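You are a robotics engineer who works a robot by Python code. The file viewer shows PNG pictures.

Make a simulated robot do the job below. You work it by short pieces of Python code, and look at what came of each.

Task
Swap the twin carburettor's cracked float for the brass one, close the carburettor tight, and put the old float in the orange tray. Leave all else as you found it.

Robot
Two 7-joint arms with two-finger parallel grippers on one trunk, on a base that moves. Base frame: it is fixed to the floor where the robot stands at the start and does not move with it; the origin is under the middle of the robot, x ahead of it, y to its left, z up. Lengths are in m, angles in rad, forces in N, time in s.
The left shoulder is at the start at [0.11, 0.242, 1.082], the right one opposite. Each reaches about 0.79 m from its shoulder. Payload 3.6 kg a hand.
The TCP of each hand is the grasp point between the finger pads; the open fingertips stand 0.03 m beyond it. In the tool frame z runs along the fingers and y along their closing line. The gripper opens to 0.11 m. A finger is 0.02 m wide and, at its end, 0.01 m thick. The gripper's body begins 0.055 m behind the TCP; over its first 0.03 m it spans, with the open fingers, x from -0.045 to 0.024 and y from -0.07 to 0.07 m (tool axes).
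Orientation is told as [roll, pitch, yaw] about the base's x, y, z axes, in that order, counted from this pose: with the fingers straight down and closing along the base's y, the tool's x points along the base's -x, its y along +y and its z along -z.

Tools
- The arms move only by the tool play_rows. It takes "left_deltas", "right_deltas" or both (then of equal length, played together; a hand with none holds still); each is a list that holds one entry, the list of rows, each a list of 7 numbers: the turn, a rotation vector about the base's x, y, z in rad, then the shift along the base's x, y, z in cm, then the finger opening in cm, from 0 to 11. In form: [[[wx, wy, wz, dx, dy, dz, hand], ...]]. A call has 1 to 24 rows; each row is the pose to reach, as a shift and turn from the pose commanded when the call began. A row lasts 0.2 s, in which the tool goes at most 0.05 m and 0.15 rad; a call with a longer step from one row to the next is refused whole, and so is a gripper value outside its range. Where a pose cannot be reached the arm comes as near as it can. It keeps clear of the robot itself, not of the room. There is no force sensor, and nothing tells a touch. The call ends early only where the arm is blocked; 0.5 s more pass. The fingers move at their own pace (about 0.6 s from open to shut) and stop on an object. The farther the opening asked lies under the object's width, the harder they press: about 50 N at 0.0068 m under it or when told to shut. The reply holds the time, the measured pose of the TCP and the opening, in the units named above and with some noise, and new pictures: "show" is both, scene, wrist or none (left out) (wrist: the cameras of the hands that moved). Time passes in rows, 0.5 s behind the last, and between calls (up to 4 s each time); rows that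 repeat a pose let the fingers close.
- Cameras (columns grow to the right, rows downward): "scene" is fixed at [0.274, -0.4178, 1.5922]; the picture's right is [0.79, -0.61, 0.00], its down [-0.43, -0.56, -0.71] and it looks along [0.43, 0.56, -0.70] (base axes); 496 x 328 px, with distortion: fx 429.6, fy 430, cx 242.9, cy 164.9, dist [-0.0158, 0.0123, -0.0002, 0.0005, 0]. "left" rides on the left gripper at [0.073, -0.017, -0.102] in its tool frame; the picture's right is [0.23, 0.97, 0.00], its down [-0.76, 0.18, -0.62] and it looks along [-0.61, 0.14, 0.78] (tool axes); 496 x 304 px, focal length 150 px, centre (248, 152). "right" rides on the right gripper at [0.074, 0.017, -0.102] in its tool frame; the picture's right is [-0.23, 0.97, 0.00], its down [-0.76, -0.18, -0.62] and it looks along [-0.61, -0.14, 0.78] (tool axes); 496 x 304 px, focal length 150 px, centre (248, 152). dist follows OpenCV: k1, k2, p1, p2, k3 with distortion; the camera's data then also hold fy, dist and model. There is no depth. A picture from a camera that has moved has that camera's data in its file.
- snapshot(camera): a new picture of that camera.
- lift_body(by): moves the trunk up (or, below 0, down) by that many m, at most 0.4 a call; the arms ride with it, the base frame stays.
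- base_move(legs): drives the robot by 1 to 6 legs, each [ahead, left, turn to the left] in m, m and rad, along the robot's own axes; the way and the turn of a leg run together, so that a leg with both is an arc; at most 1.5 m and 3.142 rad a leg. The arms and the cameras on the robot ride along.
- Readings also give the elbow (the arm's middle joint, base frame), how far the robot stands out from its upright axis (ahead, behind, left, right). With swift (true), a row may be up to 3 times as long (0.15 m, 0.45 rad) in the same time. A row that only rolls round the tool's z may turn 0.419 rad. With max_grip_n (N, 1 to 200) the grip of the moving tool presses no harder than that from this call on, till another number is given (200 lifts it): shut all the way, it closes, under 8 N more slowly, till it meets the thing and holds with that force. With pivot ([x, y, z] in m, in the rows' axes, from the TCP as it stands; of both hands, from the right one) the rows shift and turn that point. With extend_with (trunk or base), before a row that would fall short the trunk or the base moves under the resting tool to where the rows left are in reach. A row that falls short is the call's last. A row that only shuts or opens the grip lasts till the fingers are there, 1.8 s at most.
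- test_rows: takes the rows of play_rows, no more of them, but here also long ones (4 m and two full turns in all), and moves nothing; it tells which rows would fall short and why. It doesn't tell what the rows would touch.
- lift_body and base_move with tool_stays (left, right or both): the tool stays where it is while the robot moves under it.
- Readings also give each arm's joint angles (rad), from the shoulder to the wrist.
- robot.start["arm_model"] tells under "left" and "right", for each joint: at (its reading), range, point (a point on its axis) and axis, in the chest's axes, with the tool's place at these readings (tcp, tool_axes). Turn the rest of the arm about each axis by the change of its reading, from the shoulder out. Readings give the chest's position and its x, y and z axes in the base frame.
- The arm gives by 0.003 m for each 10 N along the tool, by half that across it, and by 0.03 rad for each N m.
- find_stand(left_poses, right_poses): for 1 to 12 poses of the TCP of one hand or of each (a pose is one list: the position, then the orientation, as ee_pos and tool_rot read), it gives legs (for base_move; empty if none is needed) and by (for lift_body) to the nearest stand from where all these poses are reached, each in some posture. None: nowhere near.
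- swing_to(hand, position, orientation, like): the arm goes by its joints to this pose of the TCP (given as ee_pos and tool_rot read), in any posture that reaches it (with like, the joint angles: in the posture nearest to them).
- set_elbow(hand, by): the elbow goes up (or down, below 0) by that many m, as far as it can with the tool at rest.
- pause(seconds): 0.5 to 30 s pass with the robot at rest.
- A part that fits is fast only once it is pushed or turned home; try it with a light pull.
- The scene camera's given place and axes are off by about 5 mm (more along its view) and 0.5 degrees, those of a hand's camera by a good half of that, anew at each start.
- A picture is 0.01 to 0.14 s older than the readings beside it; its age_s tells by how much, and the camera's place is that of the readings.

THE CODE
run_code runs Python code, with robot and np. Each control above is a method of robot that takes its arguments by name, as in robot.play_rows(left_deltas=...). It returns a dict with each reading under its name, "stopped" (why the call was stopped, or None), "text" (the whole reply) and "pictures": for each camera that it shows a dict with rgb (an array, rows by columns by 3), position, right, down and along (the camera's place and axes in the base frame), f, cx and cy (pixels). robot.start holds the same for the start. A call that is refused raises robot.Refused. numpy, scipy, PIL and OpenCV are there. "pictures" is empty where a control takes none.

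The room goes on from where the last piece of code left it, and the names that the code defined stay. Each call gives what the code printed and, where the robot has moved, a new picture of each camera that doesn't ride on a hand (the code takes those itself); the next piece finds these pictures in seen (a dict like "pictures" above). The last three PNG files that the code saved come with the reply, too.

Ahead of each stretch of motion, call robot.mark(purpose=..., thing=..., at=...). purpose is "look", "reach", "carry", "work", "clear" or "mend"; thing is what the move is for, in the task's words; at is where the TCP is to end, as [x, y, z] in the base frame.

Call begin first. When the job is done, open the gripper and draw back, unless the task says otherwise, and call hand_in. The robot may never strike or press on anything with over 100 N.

Request:
begin()

```text
The code runs in /workdir/runs/start0.
clock: 0.0
left_ee_pos: [0.5232, 0.1858, 1.0498]
left_tool_rot: [0.0, 0.0, 0.001]
left_finger_gap: 0.11
left_joint angles: [2.227, 0.668, -1.618, 1.674, 2.66, -2.161, 1.778]
left_elbow: [0.3552, 0.4109, 1.1849]
right_ee_pos: [0.3751, -0.1716, 1.1462]
right_tool_rot: [-0.001, 0.002, -0.001]
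right_finger_gap: 0.1101
right_joint angles: [2.545, 0.754, -1.515, 2.0, -1.684, 2.297, -2.623]
right_elbow: [0.2962, -0.4338, 1.2465]
trunk travel left (down, up): [-0.2, 0.563]
robot x, y, heading: [0.0018, 0.0023, -0.002]
stands out: [0.578, 0.27, 0.478, 0.497]
chest position: [0.0905, 0.0003, 1.0874]
chest axes: [[0.9678, 0.0, -0.2519], [0.0, 1.0, 0.0], [0.2519, 0.0, 0.9678]]
at 0 s; pictures: scene
```

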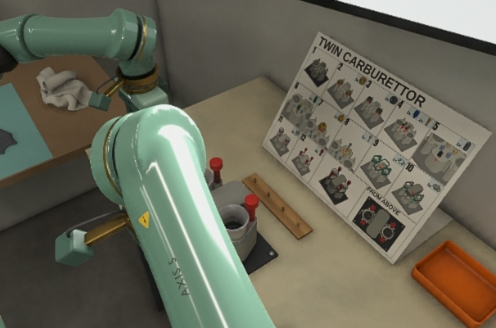

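```python
from PIL import Image
import cv2, os
print(robot.start.keys())
for k,v in robot.start.items():
    if k not in('pictures','text'): print(k,v)
def save(p,name,s=2):
    im=Image.fromarray(p['rgb']); im=im.resize((im.width*s,im.height*s),Image.LANCZOS); im.save(name)
P={}
for c in ['scene','left','right']:
    r=robot.snapshot(camera=c)
    p=r['pictures'][c]; P[c]=p
    print(c,{k:v for k,v in p.items() if k!='rgb'})
    save(p,c+'.png',3)
```

```text
dict_keys(['stopped', 'text', 'clock', 'left_ee_pos', 'left_tool_rot', 'left_finger_gap', 'left_joint angles', 'left_elbow', 'right_ee_pos', 'right_tool_rot', 'right_finger_gap', 'right_joint angles', 'right_elbow', 'trunk travel left (down, up)', 'robot x, y, heading', 'stands out', 'chest position', 'chest axes', 'pictures', 'arm_model'])
stopped None
clock 0.0
left_ee_pos [0.5232, 0.1858, 1.0498]
left_tool_rot [0.0, 0.0, 0.001]
left_finger_gap 0.11
left_joint angles [2.227, 0.668, -1.618, 1.674, 2.66, -2.161, 1.778]
left_elbow [0.3552, 0.4109, 1.1849]
right_ee_pos [0.3751, -0.1716, 1.1462]
right_tool_rot [-0.001, 0.002, -0.001]
right_finger_gap 0.1101
right_joint angles [2.545, 0.754, -1.515, 2.0, -1.684, 2.297, -2.623]
right_elbow [0.2962, -0.4338, 1.2465]
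trunk travel left (down, up) [-0.2, 0.563]
robot x, y, heading [0.0018, 0.0023, -0.002]
stands out [0.578, 0.27, 0.478, 0.497]
chest position [0.0905, 0.0003, 1.0874]
chest axes [[0.9678, 0.0, -0.2519], [0.0, 1.0, 0.0], [0.2519, 0.0, 0.9678]]
arm_model {'left': {'at': [2.22652, 0.66916, -1.61722, 1.67342, 2.66023, -2.16089, 1.77919], 'range': [[-1.15192, 2.96706], [-0.40143, 2.56563], [-2.56563, 2.56563], [0.03491, 2.51327], [-2.86234, 2.86234], [-2.86234, 2.86234], [-3.00197, 3.00197]], 'point': [[0.0193, 0.1737, 0.0001], [0.0193, 0.2417, 0.0001], [0.0774, 0.2998, 0.0449], [0.2283, 0.4124, 0.1594], [0.2896, 0.3504, 0.2011], [0.3783, 0.1853, 0.258], [0.3921, 0.1853, 0.2047]], 'axis': [[0.0, -1.0, 0.0], [-0.6102, 0.0, 0.7922], [-0.6214, -0.6203, -0.4786], [0.5867, 0.0365, -0.809], [-0.4529, 0.8429, -0.2905], [-0.946, 0.1784, 0.2708], [-0.2517, 0.0001, 0.9678]], 'slides': [False, False, False, False, False, False, False], 'tcp': [0.4261, 0.1853, 0.0741], 'tool_axes': [[-0.9678, -0.001, -0.2517], [-0.0009, 1.0, -0.0003], [0.2517, -0.0001, -0.9678]]}, 'right': {'at': [2.54504, 0.75328, -1.51477, 1.9998, -1.68424, 2.29685, -2.62306], 'range': [[-1.15192, 2.96706], [-0.40143, 2.56563], [-2.56563, 2.56563], [0.03491, 2.51327], [-2.86234, 2.86234], [-2.86234, 2.86234], [-3.00197, 3.00197]], 'point': [[0.0193, -0.1737, 0.0001], [0.0193, -0.2417, 0.0001], [0.0576, -0.3057, 0.0566], [0.1568, -0.4339, 0.2059], [0.1843, -0.3559, 0.256], [0.211, -0.1705, 0.3131], [0.2248, -0.1705, 0.2598]], 'axis': [[0.0, -1.0, 0.0], [0.8276, 0.0, -0.5613], [0.4094, -0.6841, 0.6037], [-0.8478, -0.0408, 0.5287], [0.1362, 0.9468, 0.2914], [-0.2897, 0.7521, -0.5919], [0.2514, 0.0001, -0.9679]], 'slides': [False, False, False, False, False, False, False], 'tcp': [0.2588, -0.1705, 0.1292], 'tool_axes': [[-0.9679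, -0.0002, -0.2514], [-0.0002, 1.0, 0.0001], [0.2514, 0.0001, -0.9679]]}}
scene {'position': array([ 0.274 , -0.4178,  1.5922]), 'right': array([ 0.7934, -0.6087,  0.    ]), 'down': array([-0.4291, -0.5592, -0.7093]), 'along': array([ 0.4318,  0.5628, -0.7049]), 'f': 429.6, 'cx': 242.9, 'cy': 164.9, 'fy': 430.0, 'dist': array([-0.0158,  0.0123, -0.0002,  0.0005,  0.    ]), 'model': 'radial', 'age_s': 0.043}
left {'position': array([0.4492, 0.1678, 1.1527]), 'right': array([-0.2293,  0.9733,  0.0016]), 'down': array([0.7625, 0.1786, 0.6219]), 'along': array([ 0.6051,  0.1439, -0.7831]), 'f': 149.7, 'cx': 248.0, 'cy': 152.0, 'age_s': 0.018}
right {'position': array([ 0.3013, -0.1526,  1.2497]), 'right': array([ 2.282e-01,  9.736e-01, -2.000e-04]), 'down': array([ 0.7627, -0.1786,  0.6215]), 'along': array([ 0.605 , -0.142 , -0.7834]), 'f': 149.7, 'cx': 248.0, 'cy': 152.0, 'age_s': 0.014}
at 0 s; pictures: scene.png, left.png, right.png
```

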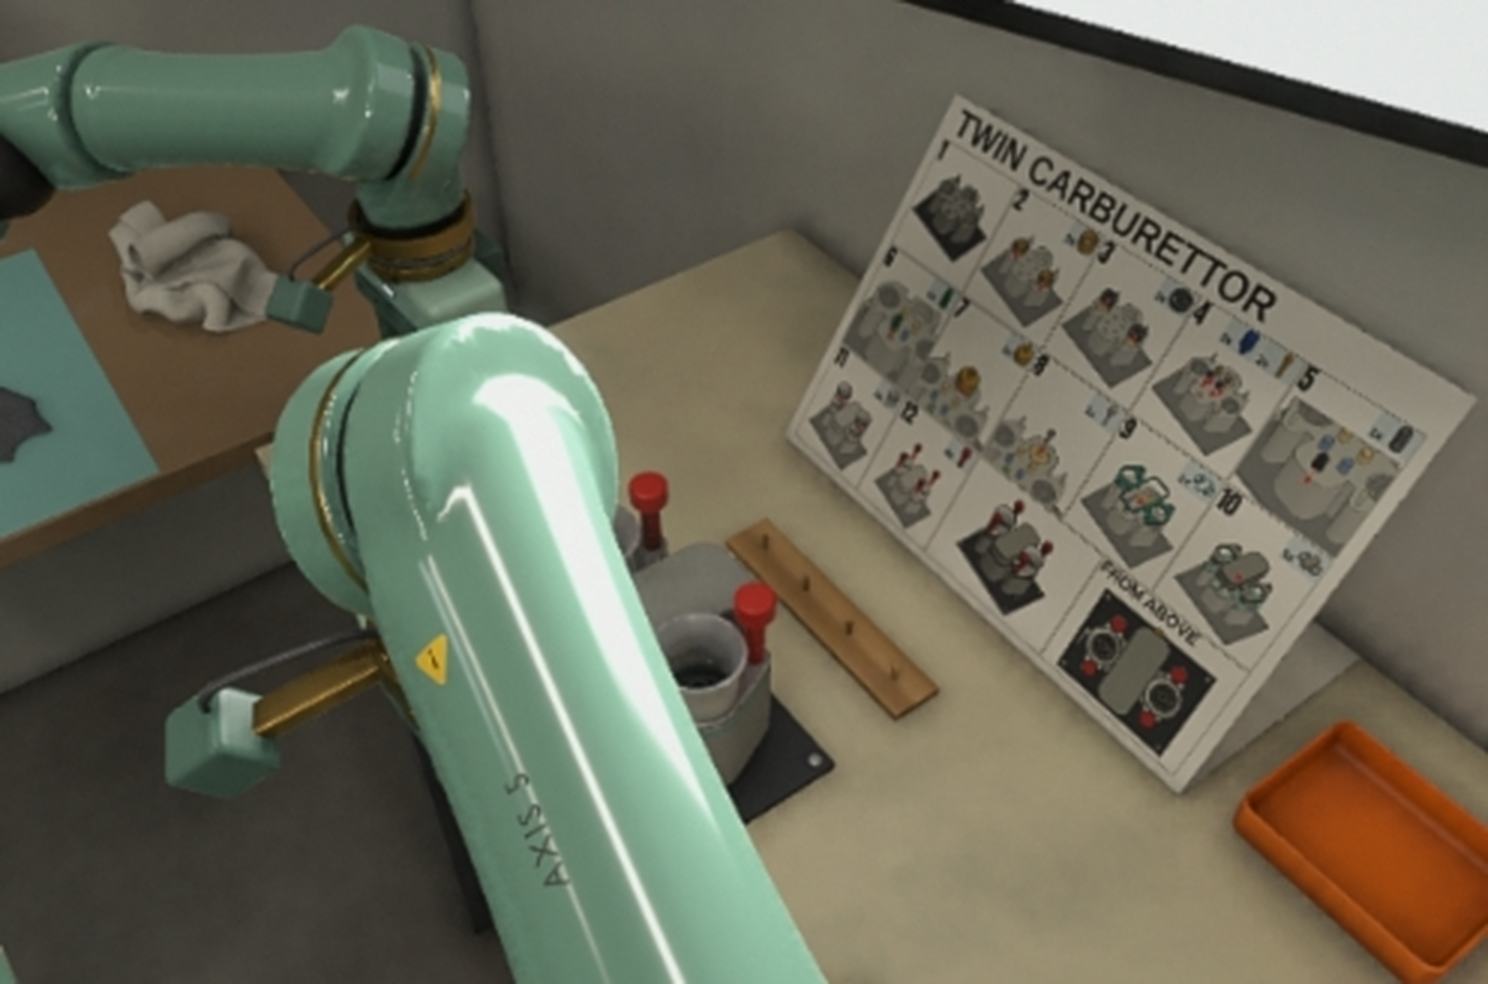

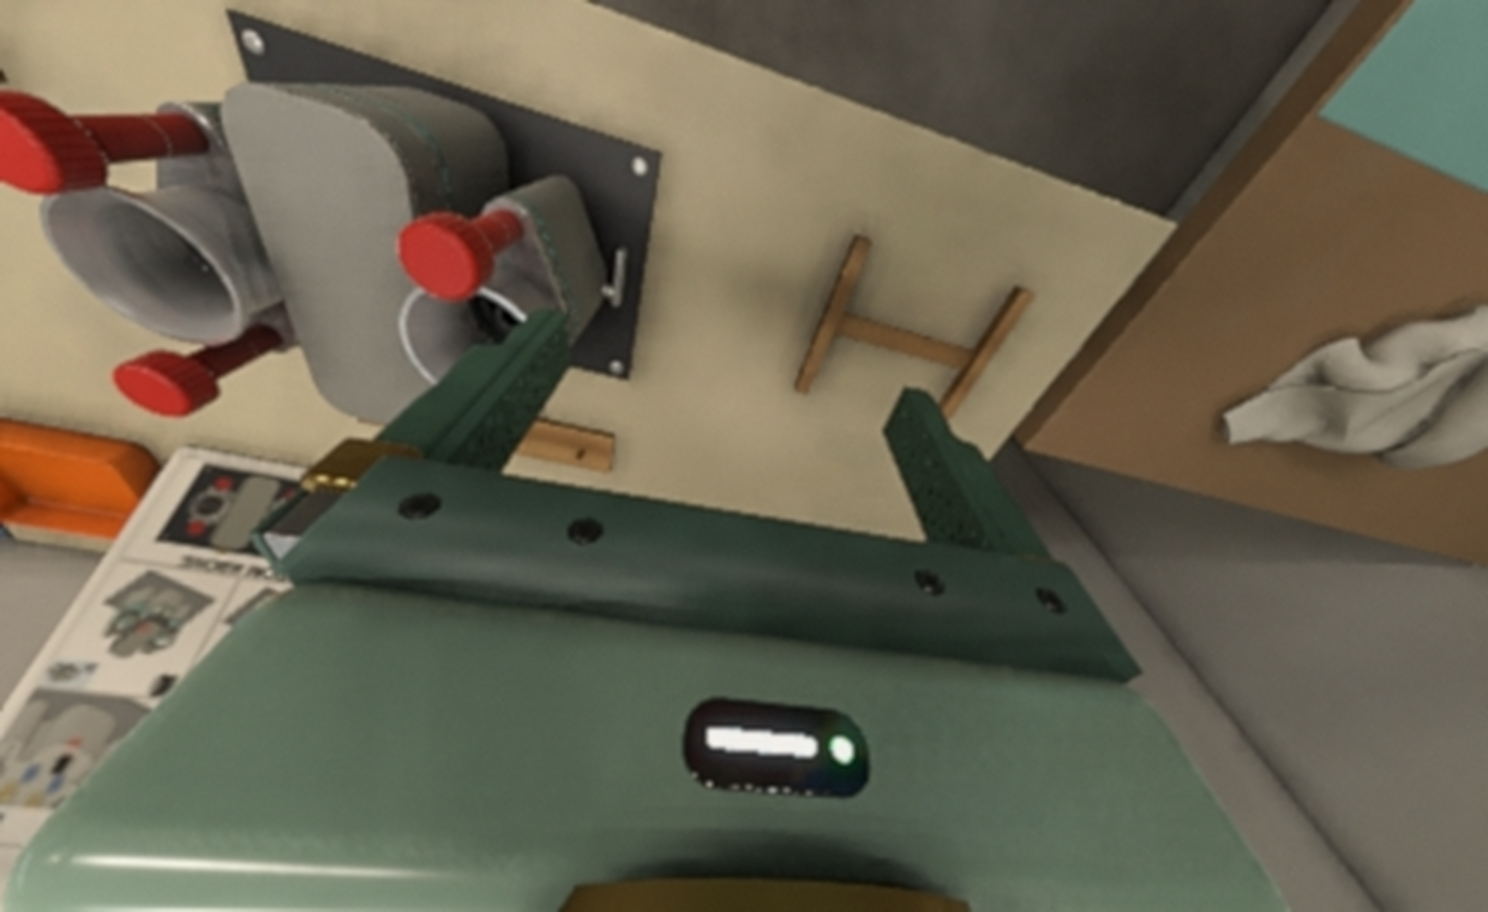

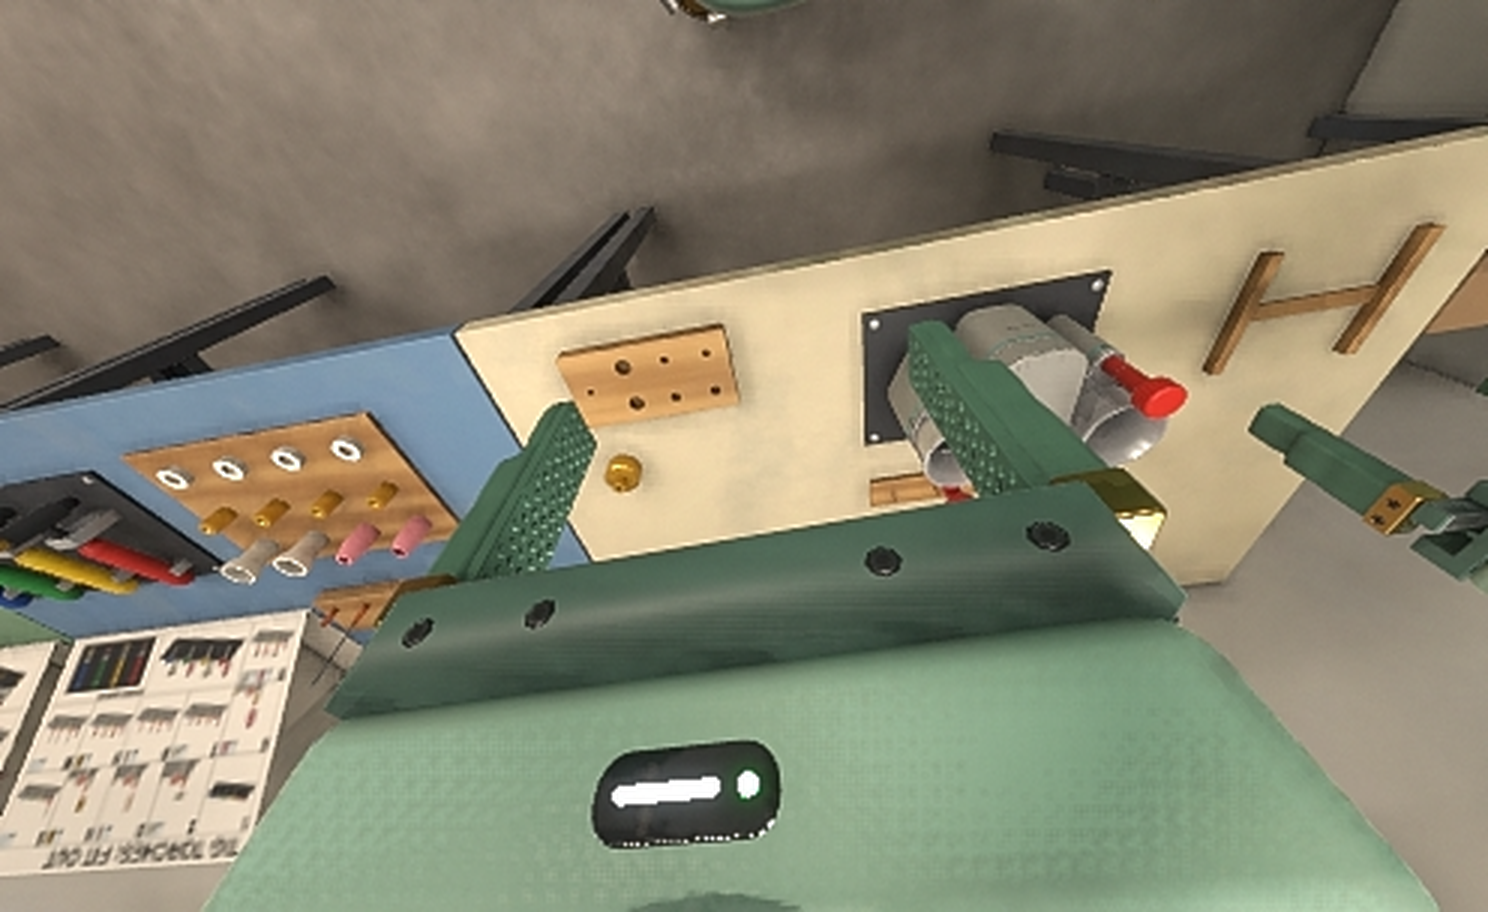

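```python
def avg(c,n=8):
    ps=[robot.snapshot(camera=c)['pictures'][c] for i in range(n)]
    p=dict(ps[-1]); p['rgb']=np.mean([q['rgb'].astype(float) for q in ps],0).round().astype(np.uint8)
    for k in ['position','right','down','along']: p[k]=np.mean([q[k] for q in ps],0)
    return p
S0=avg('scene',16)
src=np.float32([[955,95],[1477,400],[1178,794],[786,436]])/3
W,H=1600,1150
M=cv2.getPerspectiveTransform(src-0.33,np.float32([[0,0],[W,0],[W,H],[0,H]]))
im=cv2.warpPerspective(S0['rgb'],M,(W,H),flags=cv2.INTER_LANCZOS4)
im=cv2.addWeighted(im,1.8,cv2.GaussianBlur(im,(0,0),8),-0.6,10)
Image.fromarray(im).save('poster.png')
print(robot.snapshot(camera='scene')['clock'] if 'clock' in robot.snapshot(camera='scene') else '')
```

```text
at 0 s; pictures: poster.png
```

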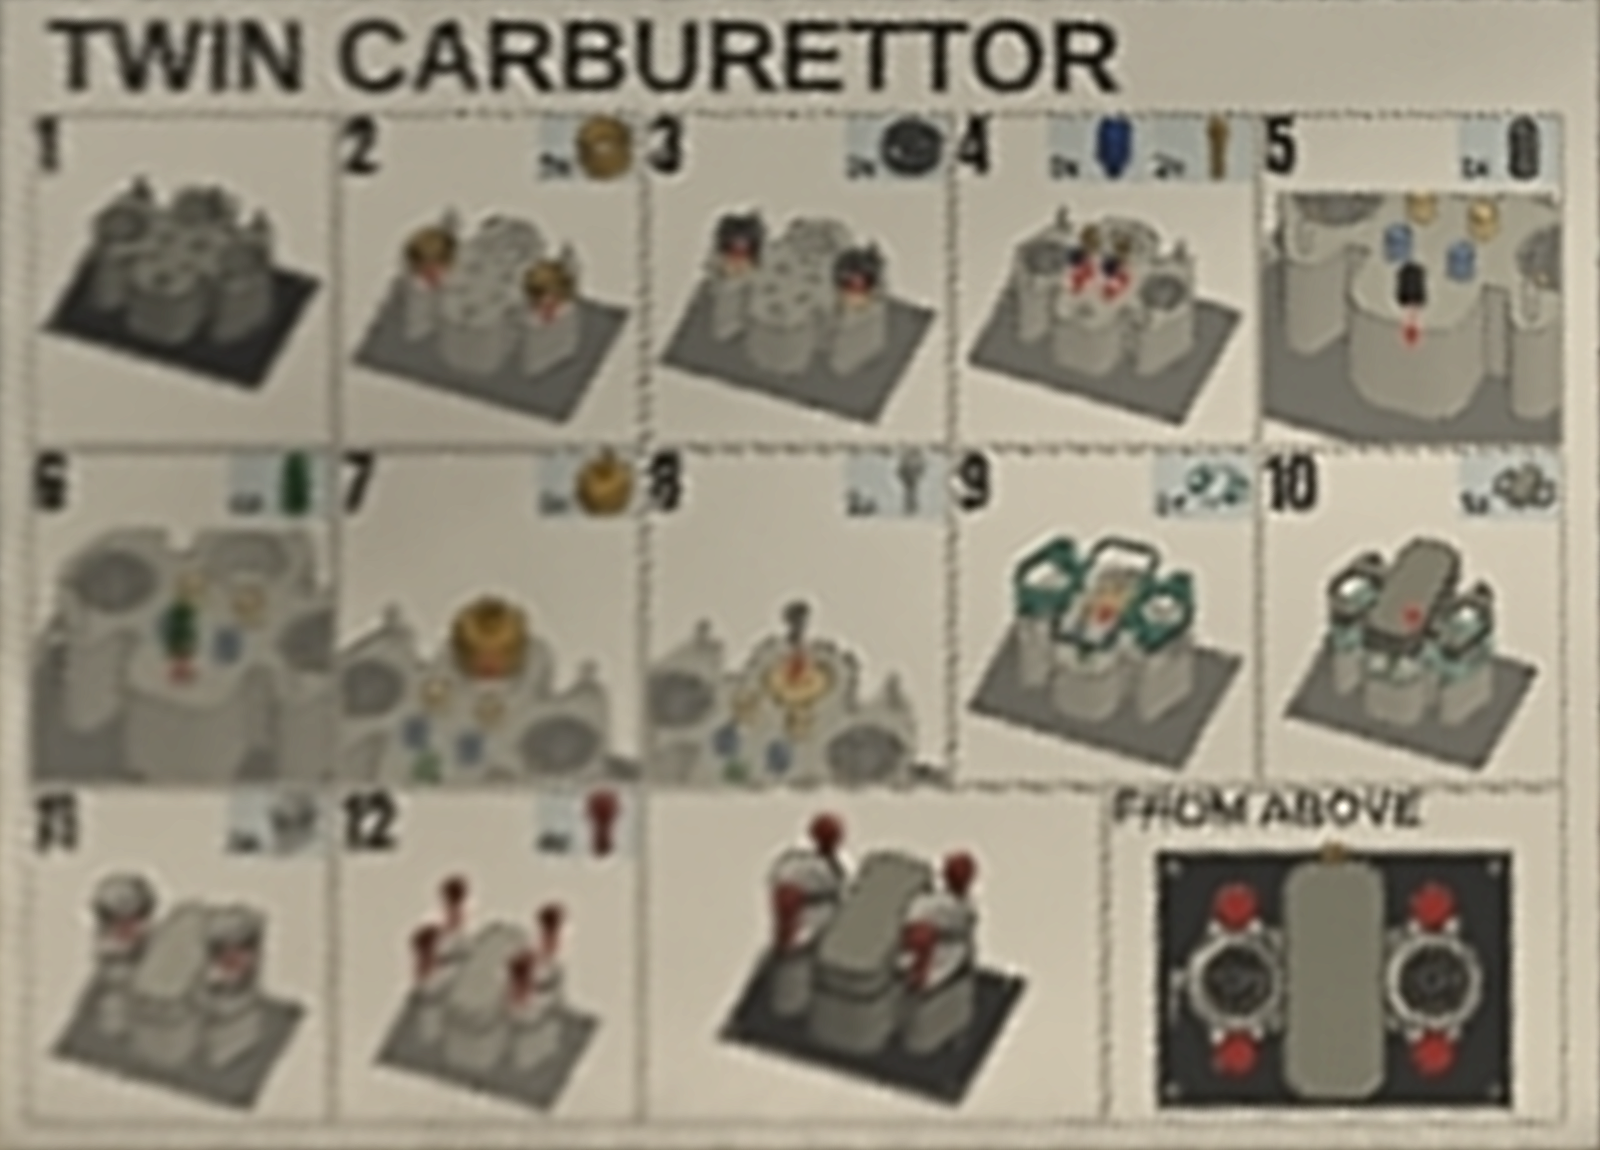

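```python
L0=avg('left',12); R0=avg('right',12)
def crop(p,box,name,s=8,grid=True,step=10):
    from PIL import ImageDraw
    x0,y0,x1,y1=box
    a=p['rgb'][y0:y1,x0:x1]
    a=cv2.resize(a,None,fx=s,fy=s,interpolation=cv2.INTER_CUBIC)
    im=Image.fromarray(a); d=ImageDraw.Draw(im)
    if grid:
        for x in range((x0//step+1)*step,x1,step):
            X=(x-x0+0.5)*s; d.line([X,0,X,8],fill=(255,255,0)); d.text((X-8,10),str(x),fill=(255,255,0))
        for y in range((y0//step+1)*step,y1,step):
            Y=(y-y0+0.5)*s; d.line([0,Y,8,Y],fill=(255,255,0)); d.text((10,Y-5),str(y),fill=(255,255,0))
        for x in range((x0//step+1)*step,x1,step):
            for y in range((y0//step+1)*step,y1,step):
                X=(x-x0+0.5)*s;Y=(y-y0+0.5)*s; d.ellipse([X-1,Y-1,X+1,Y+1],fill=(0,255,255))
    if name: im.save(name)
    return im
crop(L0,(0,0,230,170),'a.png',6)
crop(R0,(270,60,496,200),'b.png',7)
crop(S0,(190,140,330,290),'c.png',8)
```

```text
at 0 s; pictures: a.png, b.png, c.png
```

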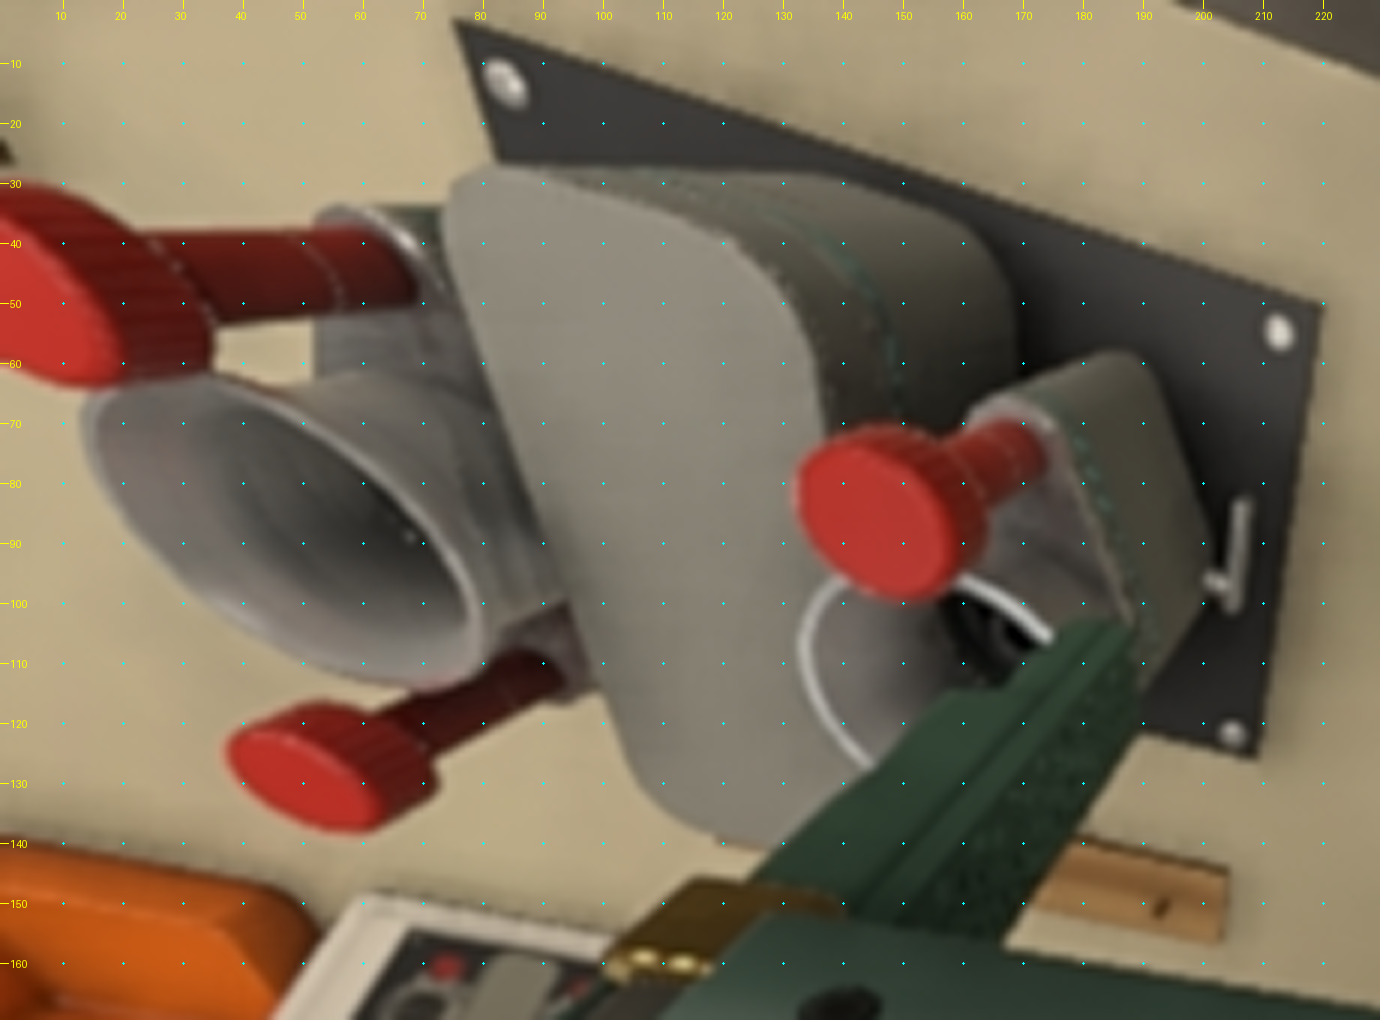

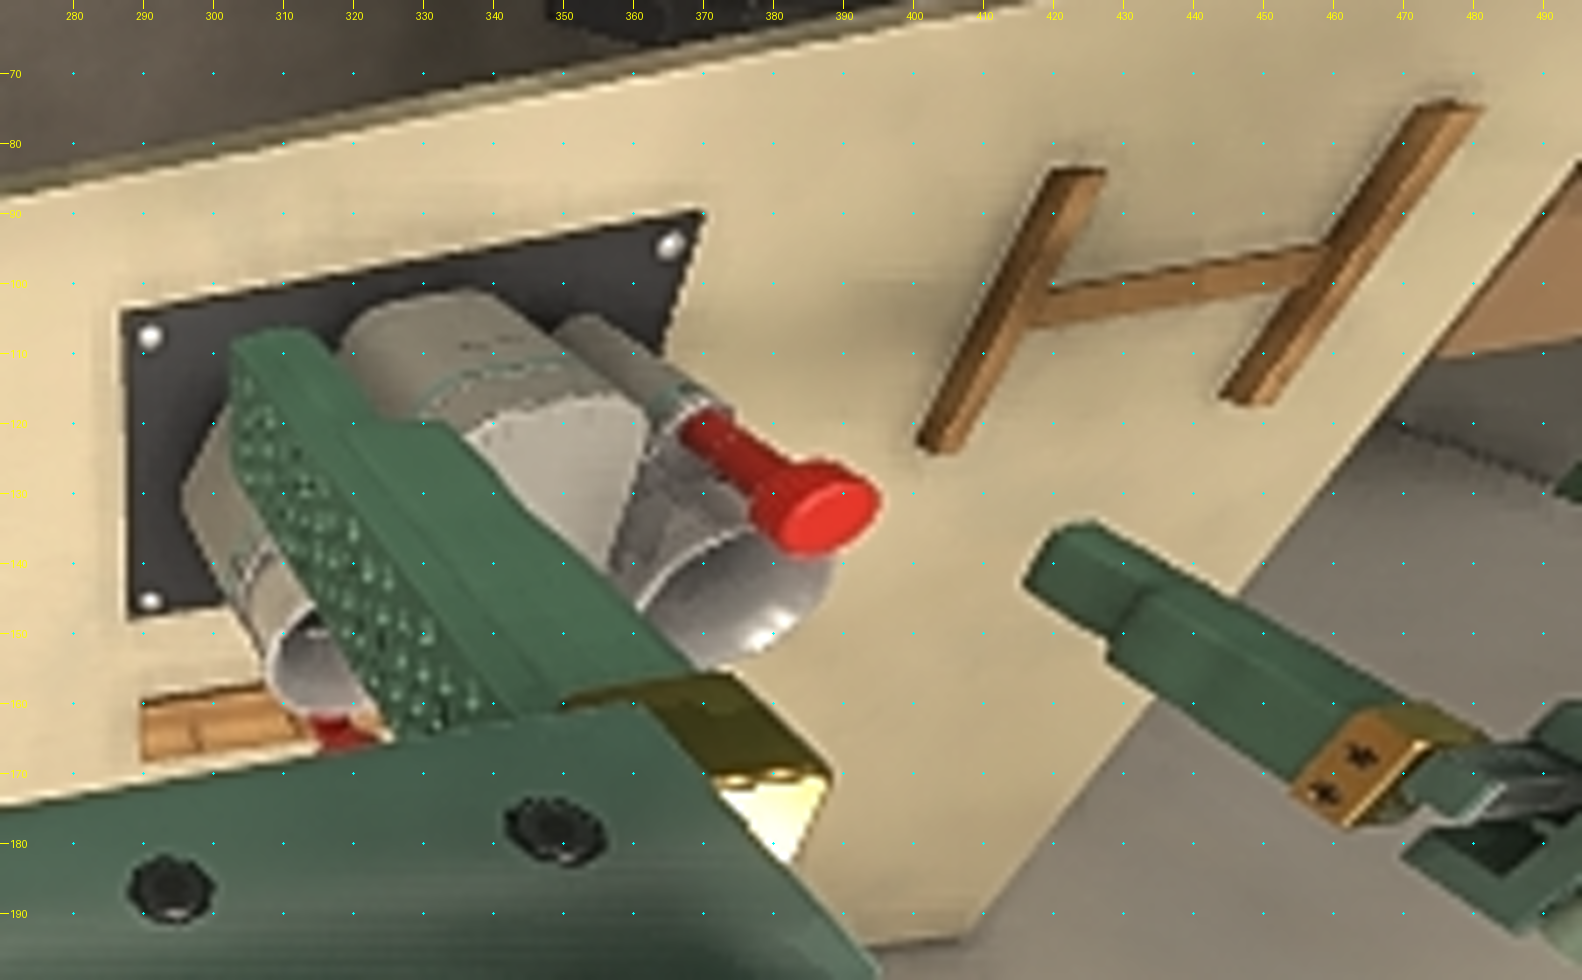

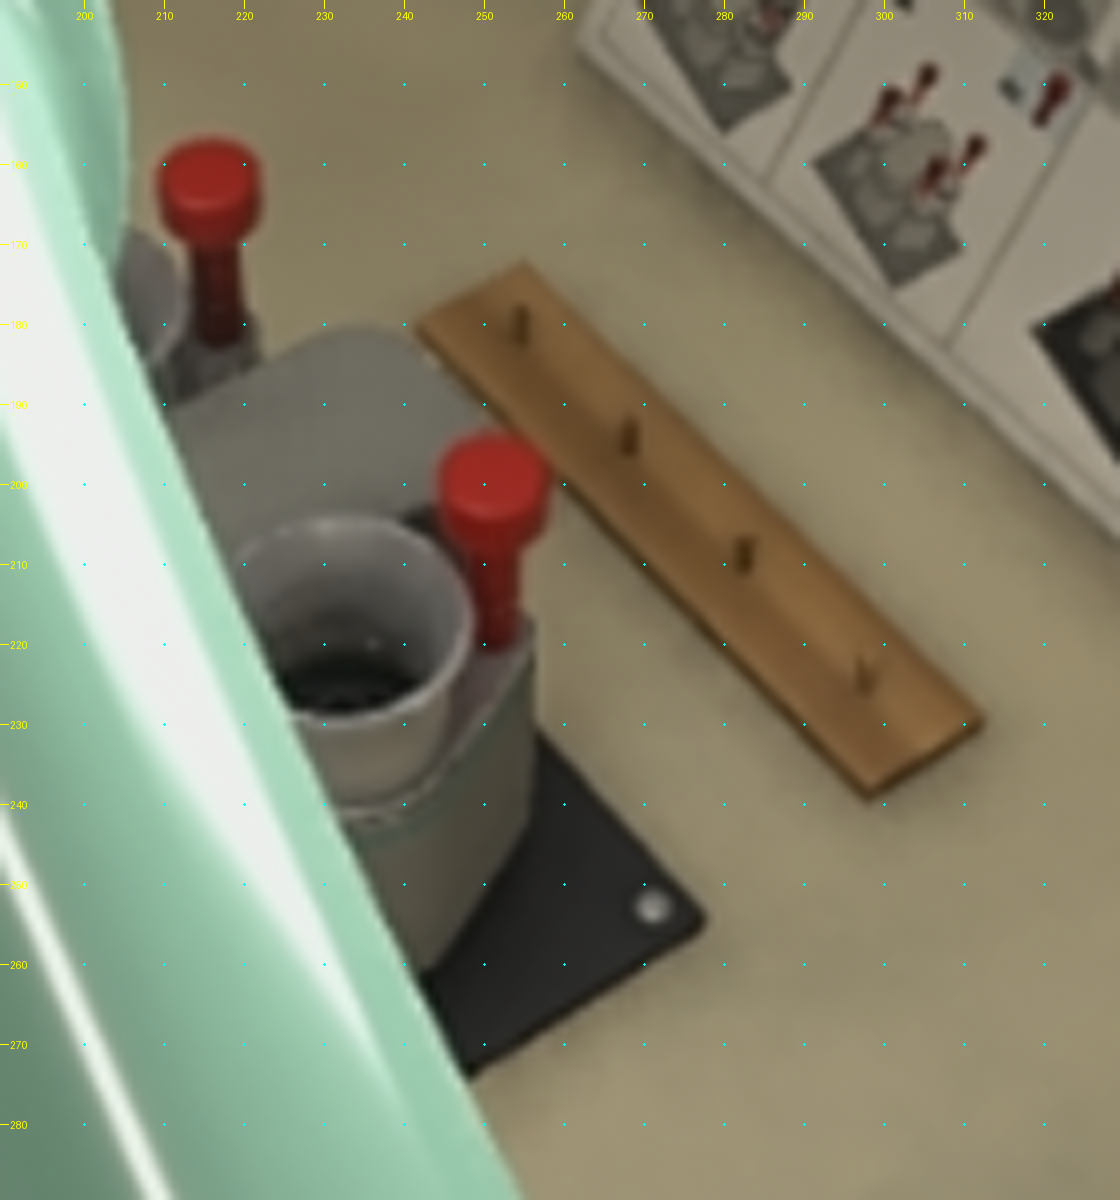

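```python
from scipy.spatial.transform import Rotation as Rot
from scipy.optimize import least_squares
def ray(p,u,v):
    fx=p['f']; fy=p.get('fy',fx)
    if 'dist' in p:
        K=np.array([[fx,0,p['cx']],[0,fy,p['cy']],[0,0,1]])
        x,y=cv2.undistortPoints(np.float64([[[u,v]]]),K,np.array(p['dist'],float))[0,0]
    else: x,y=(u-p['cx'])/fx,(v-p['cy'])/fy
    d=x*np.array(p['right'])+y*np.array(p['down'])+np.array(p['along'])
    return np.array(p['position']),d/np.linalg.norm(d)
def proj(p,X):
    X=np.atleast_2d(X)-p['position']
    x=X@p['right'];y=X@p['down'];z=X@p['along']
    x=x/z;y=y/z
    if 'dist' in p:
        k1,k2,p1,p2,k3=p['dist']; r2=x*x+y*y; f=1+k1*r2+k2*r2**2+k3*r2**3
        x,y=x*f+2*p1*x*y+p2*(r2+2*x*x), y*f+p1*(r2+2*y*y)+2*p2*x*y
    return np.squeeze(np.stack([p['f']*x+p['cx'],p.get('fy',p['f'])*y+p['cy']],-1))
def tri(*obs):
    A=np.zeros((3,3));b=np.zeros(3)
    for p,u,v in obs:
        o,d=ray(p,u,v); Q=np.eye(3)-np.outer(d,d); A+=Q;b+=Q@o
    X=np.linalg.solve(A,b)
    r=least_squares(lambda X:np.concatenate([proj(p,X)-[u,v] for p,u,v in obs]),X)
    return r.x.round(4),r.fun.round(1)
def onz(p,u,v,z):
    o,d=ray(p,u,v); return (o+d*(z-o[2])/d[2]).round(4)
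print('bolt near right',tri((L0,83.8,13.3),(R0,291,107.5)))
print('bolt near left',tri((L0,212.6,54.7),(R0,365.3,94.5)))
print('bolt far right',tri((S0,271,252.8),(R0,291,145.3)))
print('nut near left',tri((L0,145.3,86.5),(R0,386.8,133)))
print('nut far right',tri((L0,50.3,129.5),(S0,251,198.5)))
print('peg1 base',tri((L0,192.5,151.7),(S0,254.5,182.3)))
print('peg4 base',tri((R0,297,163),(S0,297.3,226)))
print('board corner',tri((L0,204,144.3),(S0,241.3,180)), tri((R0,289.5,159.8),(S0,298,239)))
```

```text
bolt near right (array([ 0.4828, -0.0739,  0.8511]), array([-0.1,  0.2,  0. , -0.5]))
bolt near left (array([0.4913, 0.1161, 0.8512]), array([-0.2,  0.3,  0.1, -0.5]))
bolt far right (array([ 0.6036, -0.0782,  0.8776]), array([-0. ,  2.2,  2.7,  2.2]))
nut near left (array([0.5131, 0.0782, 0.9955]), array([-0. ,  0.1,  0. , -0.1]))
nut far right (array([ 0.5855, -0.0296,  1.0056]), array([-0.1,  2.3, -2. ,  3. ]))
peg1 base (array([0.696 , 0.0914, 0.8761]), array([ 0.1,  1.4, -0.6,  1.2]))
peg4 base (array([ 0.6932, -0.0582,  0.8693]), array([3.1, 2.1, 0.3, 2.3]))
board corner (array([0.6752, 0.1163, 0.8721]), array([ 0.1,  2.8, -1.4,  2.4])) (array([ 0.6714, -0.0834,  0.8706]), array([3. , 2.2, 0.1, 2.3]))
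at 0 s; pictures: none, as the robot has not moved
```

```python
from PIL import ImageDraw
def ortho(p,z,xr,yr,res=0.0005,name=None,step=0.05):
    # picture: up = +x, left = +y
    xs=np.arange(xr[1],xr[0],-res); ys=np.arange(yr[1],yr[0],-res)
    X,Y=np.meshgrid(xs,ys,indexing='ij')
    Pts=np.stack([X.ravel(),Y.ravel(),np.full(X.size,z)],1)
    uv=proj(p,Pts).reshape(X.shape+(2,)).astype(np.float32)
    beh=((Pts-p['position'])@p['along']<=0.005).reshape(X.shape); uv[beh]=-10
    a=cv2.remap(p['rgb'],uv[...,0],uv[...,1],cv2.INTER_CUBIC)
    im=Image.fromarray(a); d=ImageDraw.Draw(im)
    gx=np.arange(np.ceil(xr[0]/step)*step,xr[1],step); gy=np.arange(np.ceil(yr[0]/step)*step,yr[1],step)
    for x in gx:
        r=(xr[1]-x)/res; d.text((2,r-5),'%.3f'%x,fill=(255,255,0))
        for y in gy:
            c=(yr[1]-y)/res; d.line([c-3,r,c+3,r],fill=(0,255,255)); d.line([c,r-3,c,r+3],fill=(0,255,255))
    for y in gy: d.text(((yr[1]-y)/res-14,2),'%.3f'%y,fill=(255,255,0))
    if name: im.save(name)
    return im
ortho(L0,0.846,(0.4,0.95),(-0.45,0.45),0.0006,'a.png')
ortho(R0,0.846,(0.4,0.95),(-0.45,0.45),0.0006,'b.png')
ortho(S0,0.846,(0.4,0.95),(-0.45,0.45),0.0006,'c.png');
```

```text
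at 0 s; pictures: a.png, b.png, c.png
```

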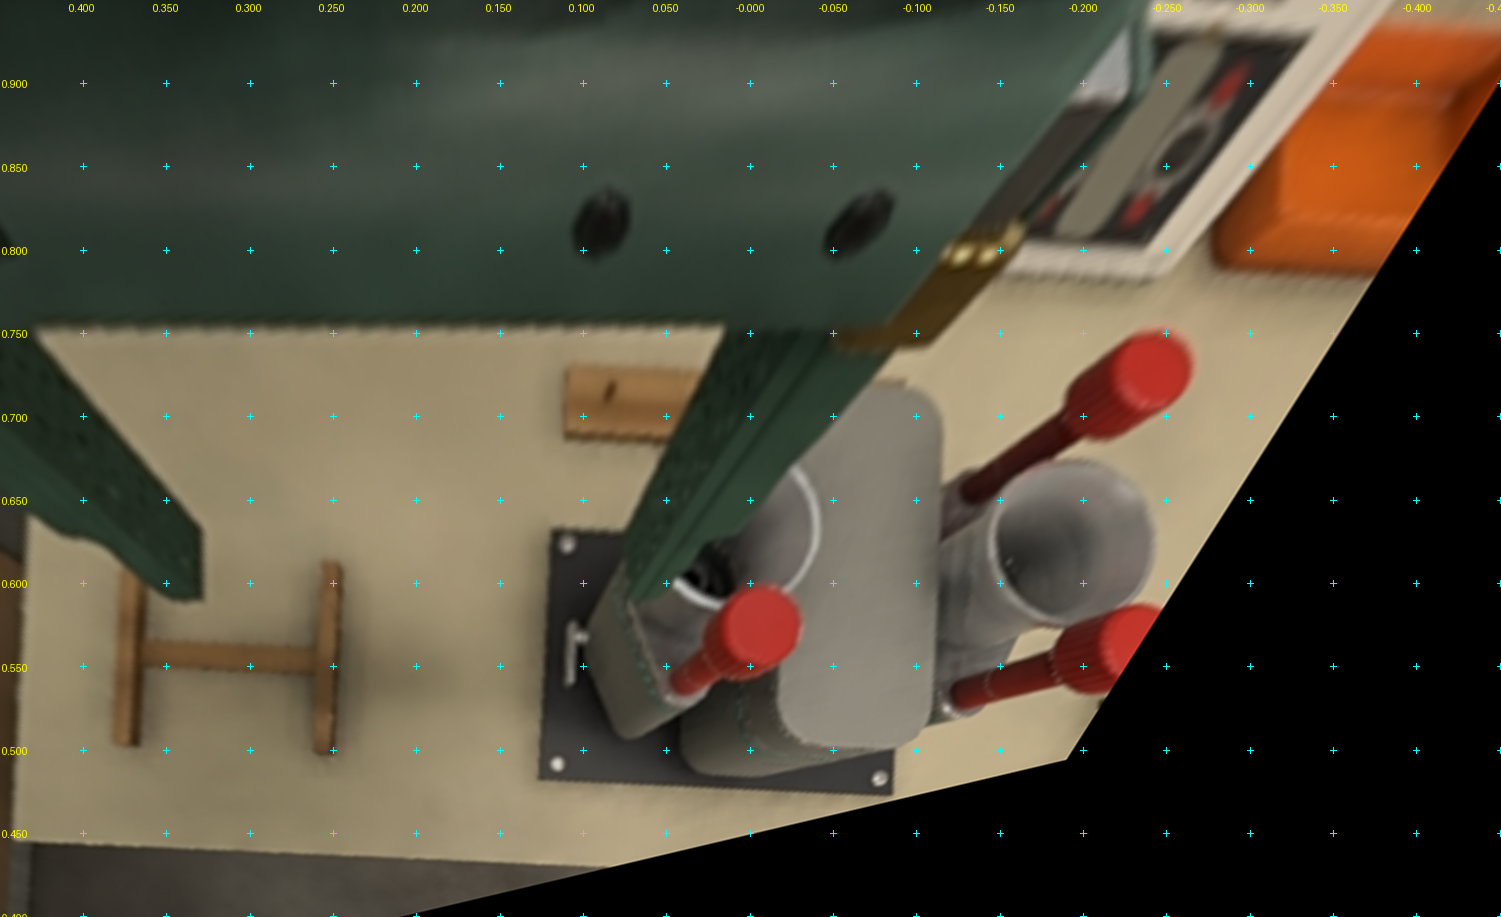

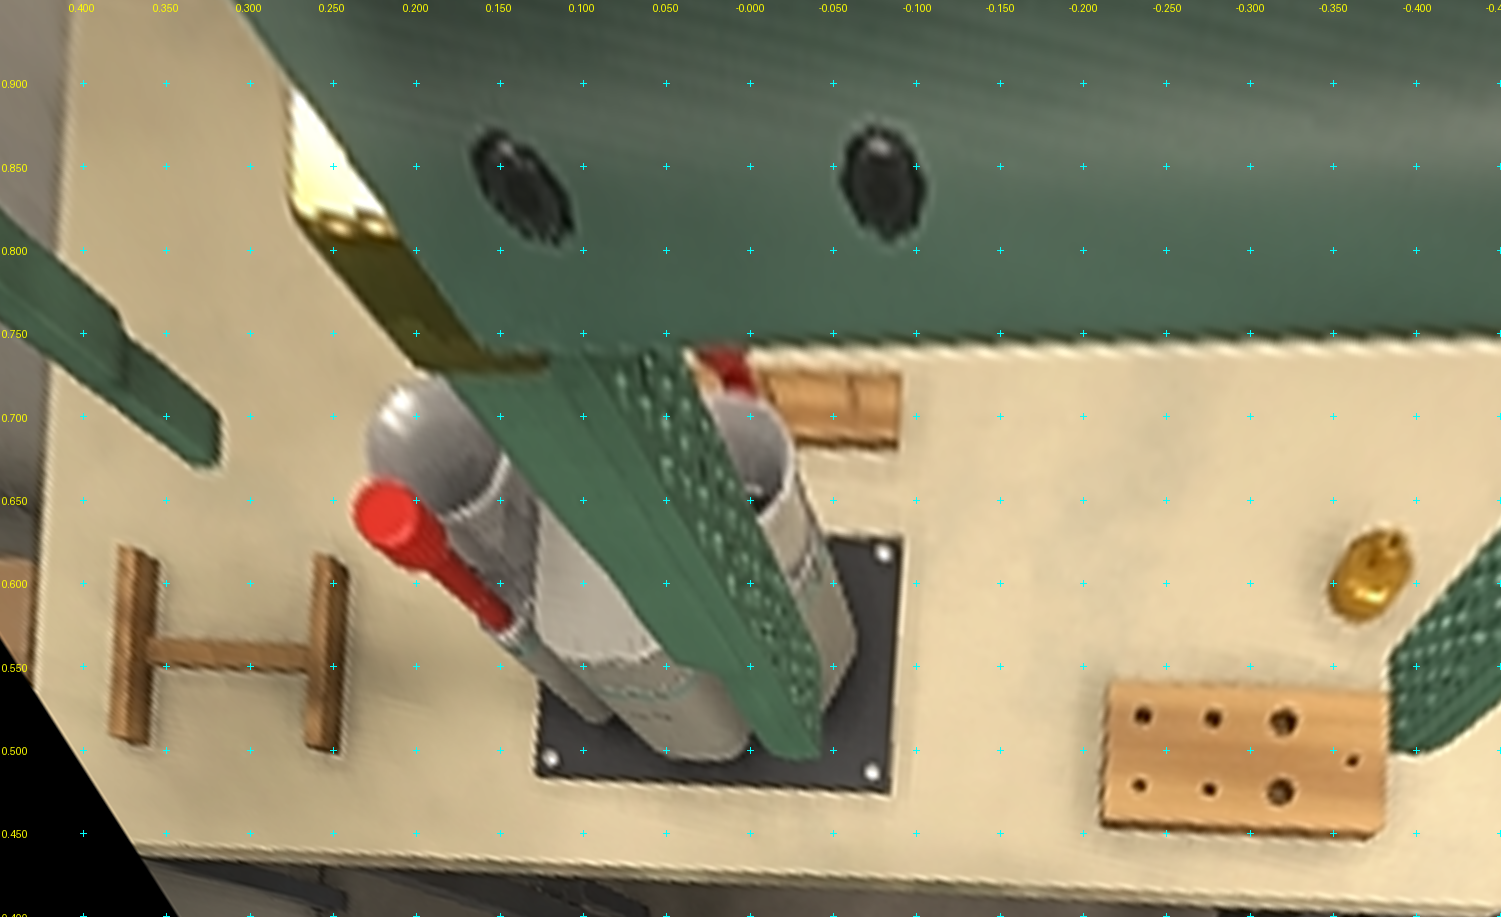

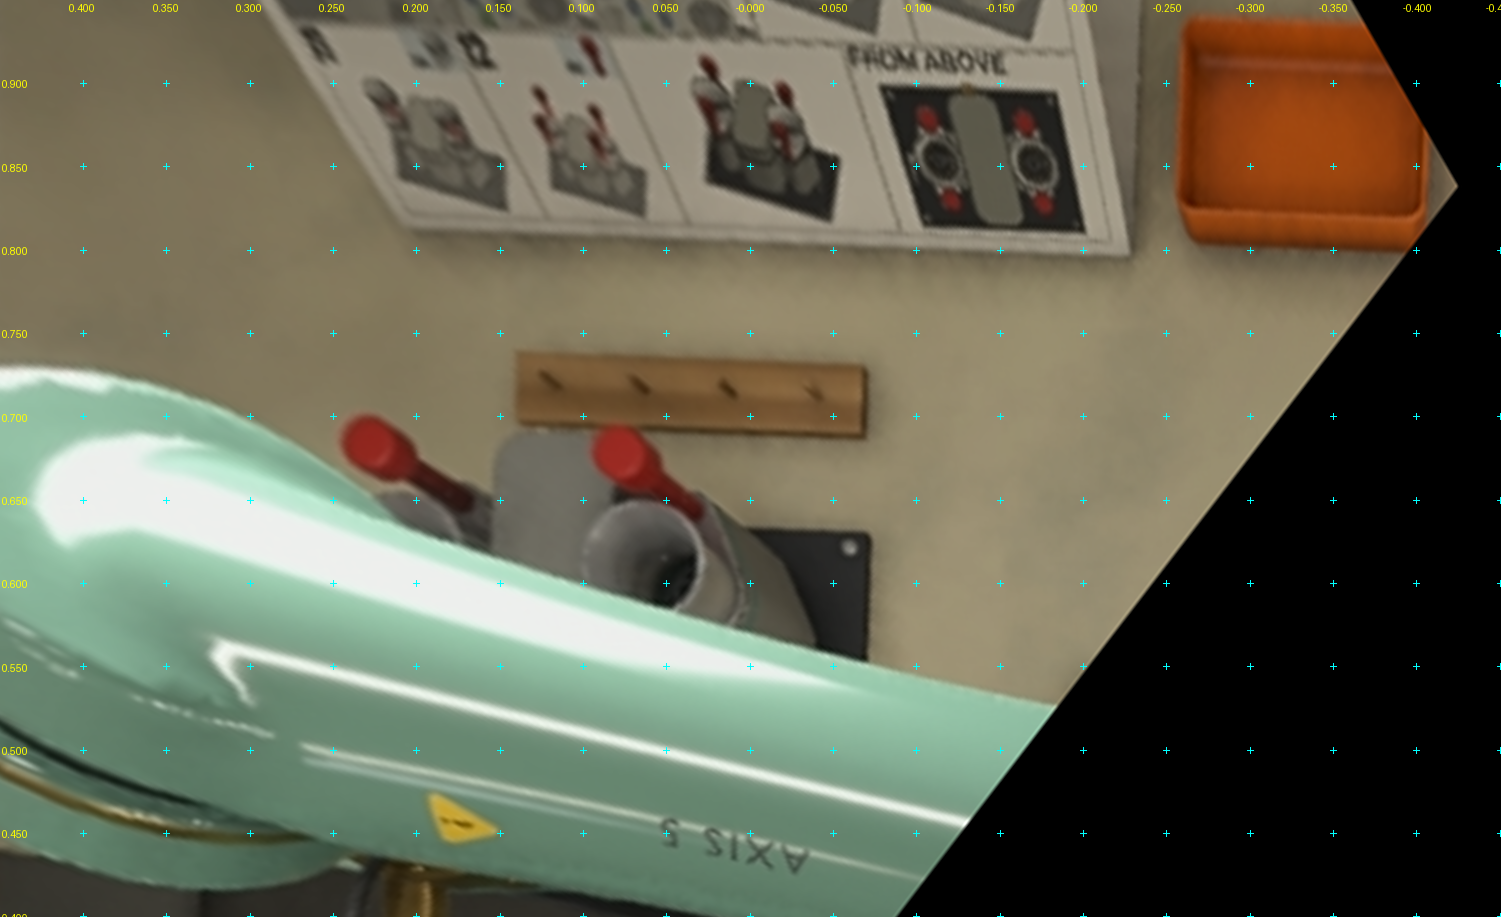

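```python
def circ(c,r,n=72,a0=0,a1=2*np.pi):
    t=np.linspace(a0,a1,n); return np.stack([c[0]+r*np.cos(t),c[1]+r*np.sin(t),np.full(n,c[2])],1)
def over(p,box,curves,name,s=8,pts=(),grid=True):
    im=crop(p,box,None,s,grid); d=ImageDraw.Draw(im)
    for C in curves:
        uv=(np.atleast_2d(proj(p,C))-[box[0],box[1]]+0.5)*s
        d.line([tuple(x) for x in uv],fill=(0,255,0),width=1)
    for X in pts:
        u,v=(proj(p,X)-[box[0],box[1]]+0.5)*s; d.line([u-5,v,u+5,v],fill=(255,0,255)); d.line([u,v-5,u,v+5],fill=(255,0,255))
    if name: im.save(name)
    return im
# plate frame from the bolts
for nm,p,u,v in [('NR',L0,83.8,13.3),('NL',L0,212.6,54.7),('FL',L0,204.8,121.8),('NR',R0,291,107.5),('NL',R0,365.3,94.5),('FR',R0,291,145.3)]:
    print(nm,onz(p,u,v,0.851))
for z in [0.99,0.995,1.0]:
    print(z,'NL',onz(L0,145.3,86.5,z),onz(R0,386.8,133,z),'FR',onz(L0,50.3,129.5,z))
# right trumpet rim points in L0
rim=[(13.5,72),(16,66),(30,62.5),(45,66),(60,74),(72,85),(79,98),(80,108),(74,113.5),(60,112.5),(45,106),(30,96),(19,84)]
for z in [0.96,0.97,0.975,0.98]:
    Q=np.array([onz(L0,u,v,z) for u,v in rim])[:,:2]
    r=least_squares(lambda a:np.linalg.norm(Q-a[:2],axis=1)-a[2],[0.55,-0.04,0.03]); print(z,r.x.round(4))
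rimL=[(133,108),(135,101),(139,96.5),(160,96),(168,100),(174,105.5),(135,117),(140,123),(144,127)]
rimR=[(361,146),(365,141),(372,137),(388,140),(387,146),(382,151),(375,154),(370,155)]
for z in [0.96,0.97,0.975,0.98]:
  for p,rr in [(L0,rimL),(R0,rimR)]:
    Q=np.array([onz(p,u,v,z) for u,v in rr])[:,:2]
    r=least_squares(lambda a:np.linalg.norm(Q-a[:2],axis=1)-a[2],[0.55,0.08,0.03]); print('left trumpet',z,r.x.round(4))
# fingertips
crop(L0,(140,90,360,190),'a.png',7); crop(R0,(140,90,360,210),'b.png',7);
```

```text
NR [ 0.4825 -0.0736  0.851 ]
NL [0.4908 0.1164 0.851 ]
FL [0.6209 0.1104 0.851 ]
NR [ 0.4841 -0.0741  0.851 ]
NL [0.4927 0.1163 0.851 ]
FR [ 0.6141 -0.081   0.851 ]
0.99 NL [0.5152 0.0751 0.99  ] [0.518  0.0833 0.99  ] FR [ 0.5961 -0.0485  0.99  ]
0.995 NL [0.5132 0.0779 0.995 ] [0.5139 0.0787 0.995 ] FR [ 0.5916 -0.0419  0.995 ]
1.0 NL [0.5112 0.0808 1.    ] [0.5097 0.0742 1.    ] FR [ 0.5871 -0.0352  1.    ]
0.96 [ 0.559  -0.0575  0.0313]
0.97 [ 0.5533 -0.0458  0.0296]
0.975 [ 0.5504 -0.0399  0.0288]
0.98 [ 0.5476 -0.0341  0.028 ]
left trumpet 0.96 [0.5659 0.0679 0.0312]
left trumpet 0.96 [0.575  0.0925 0.0305]
left trumpet 0.97 [0.5598 0.0731 0.0296]
left trumpet 0.97 [0.5656 0.0841 0.0295]
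left trumpet 0.975 [0.5568 0.0757 0.0288]
left trumpet 0.975 [0.5609 0.0798 0.0289]
left trumpet 0.98 [0.5538 0.0783 0.028 ]
left trumpet 0.98 [0.5562 0.0756 0.0284]
at 0 s; pictures: a.png, b.png
```

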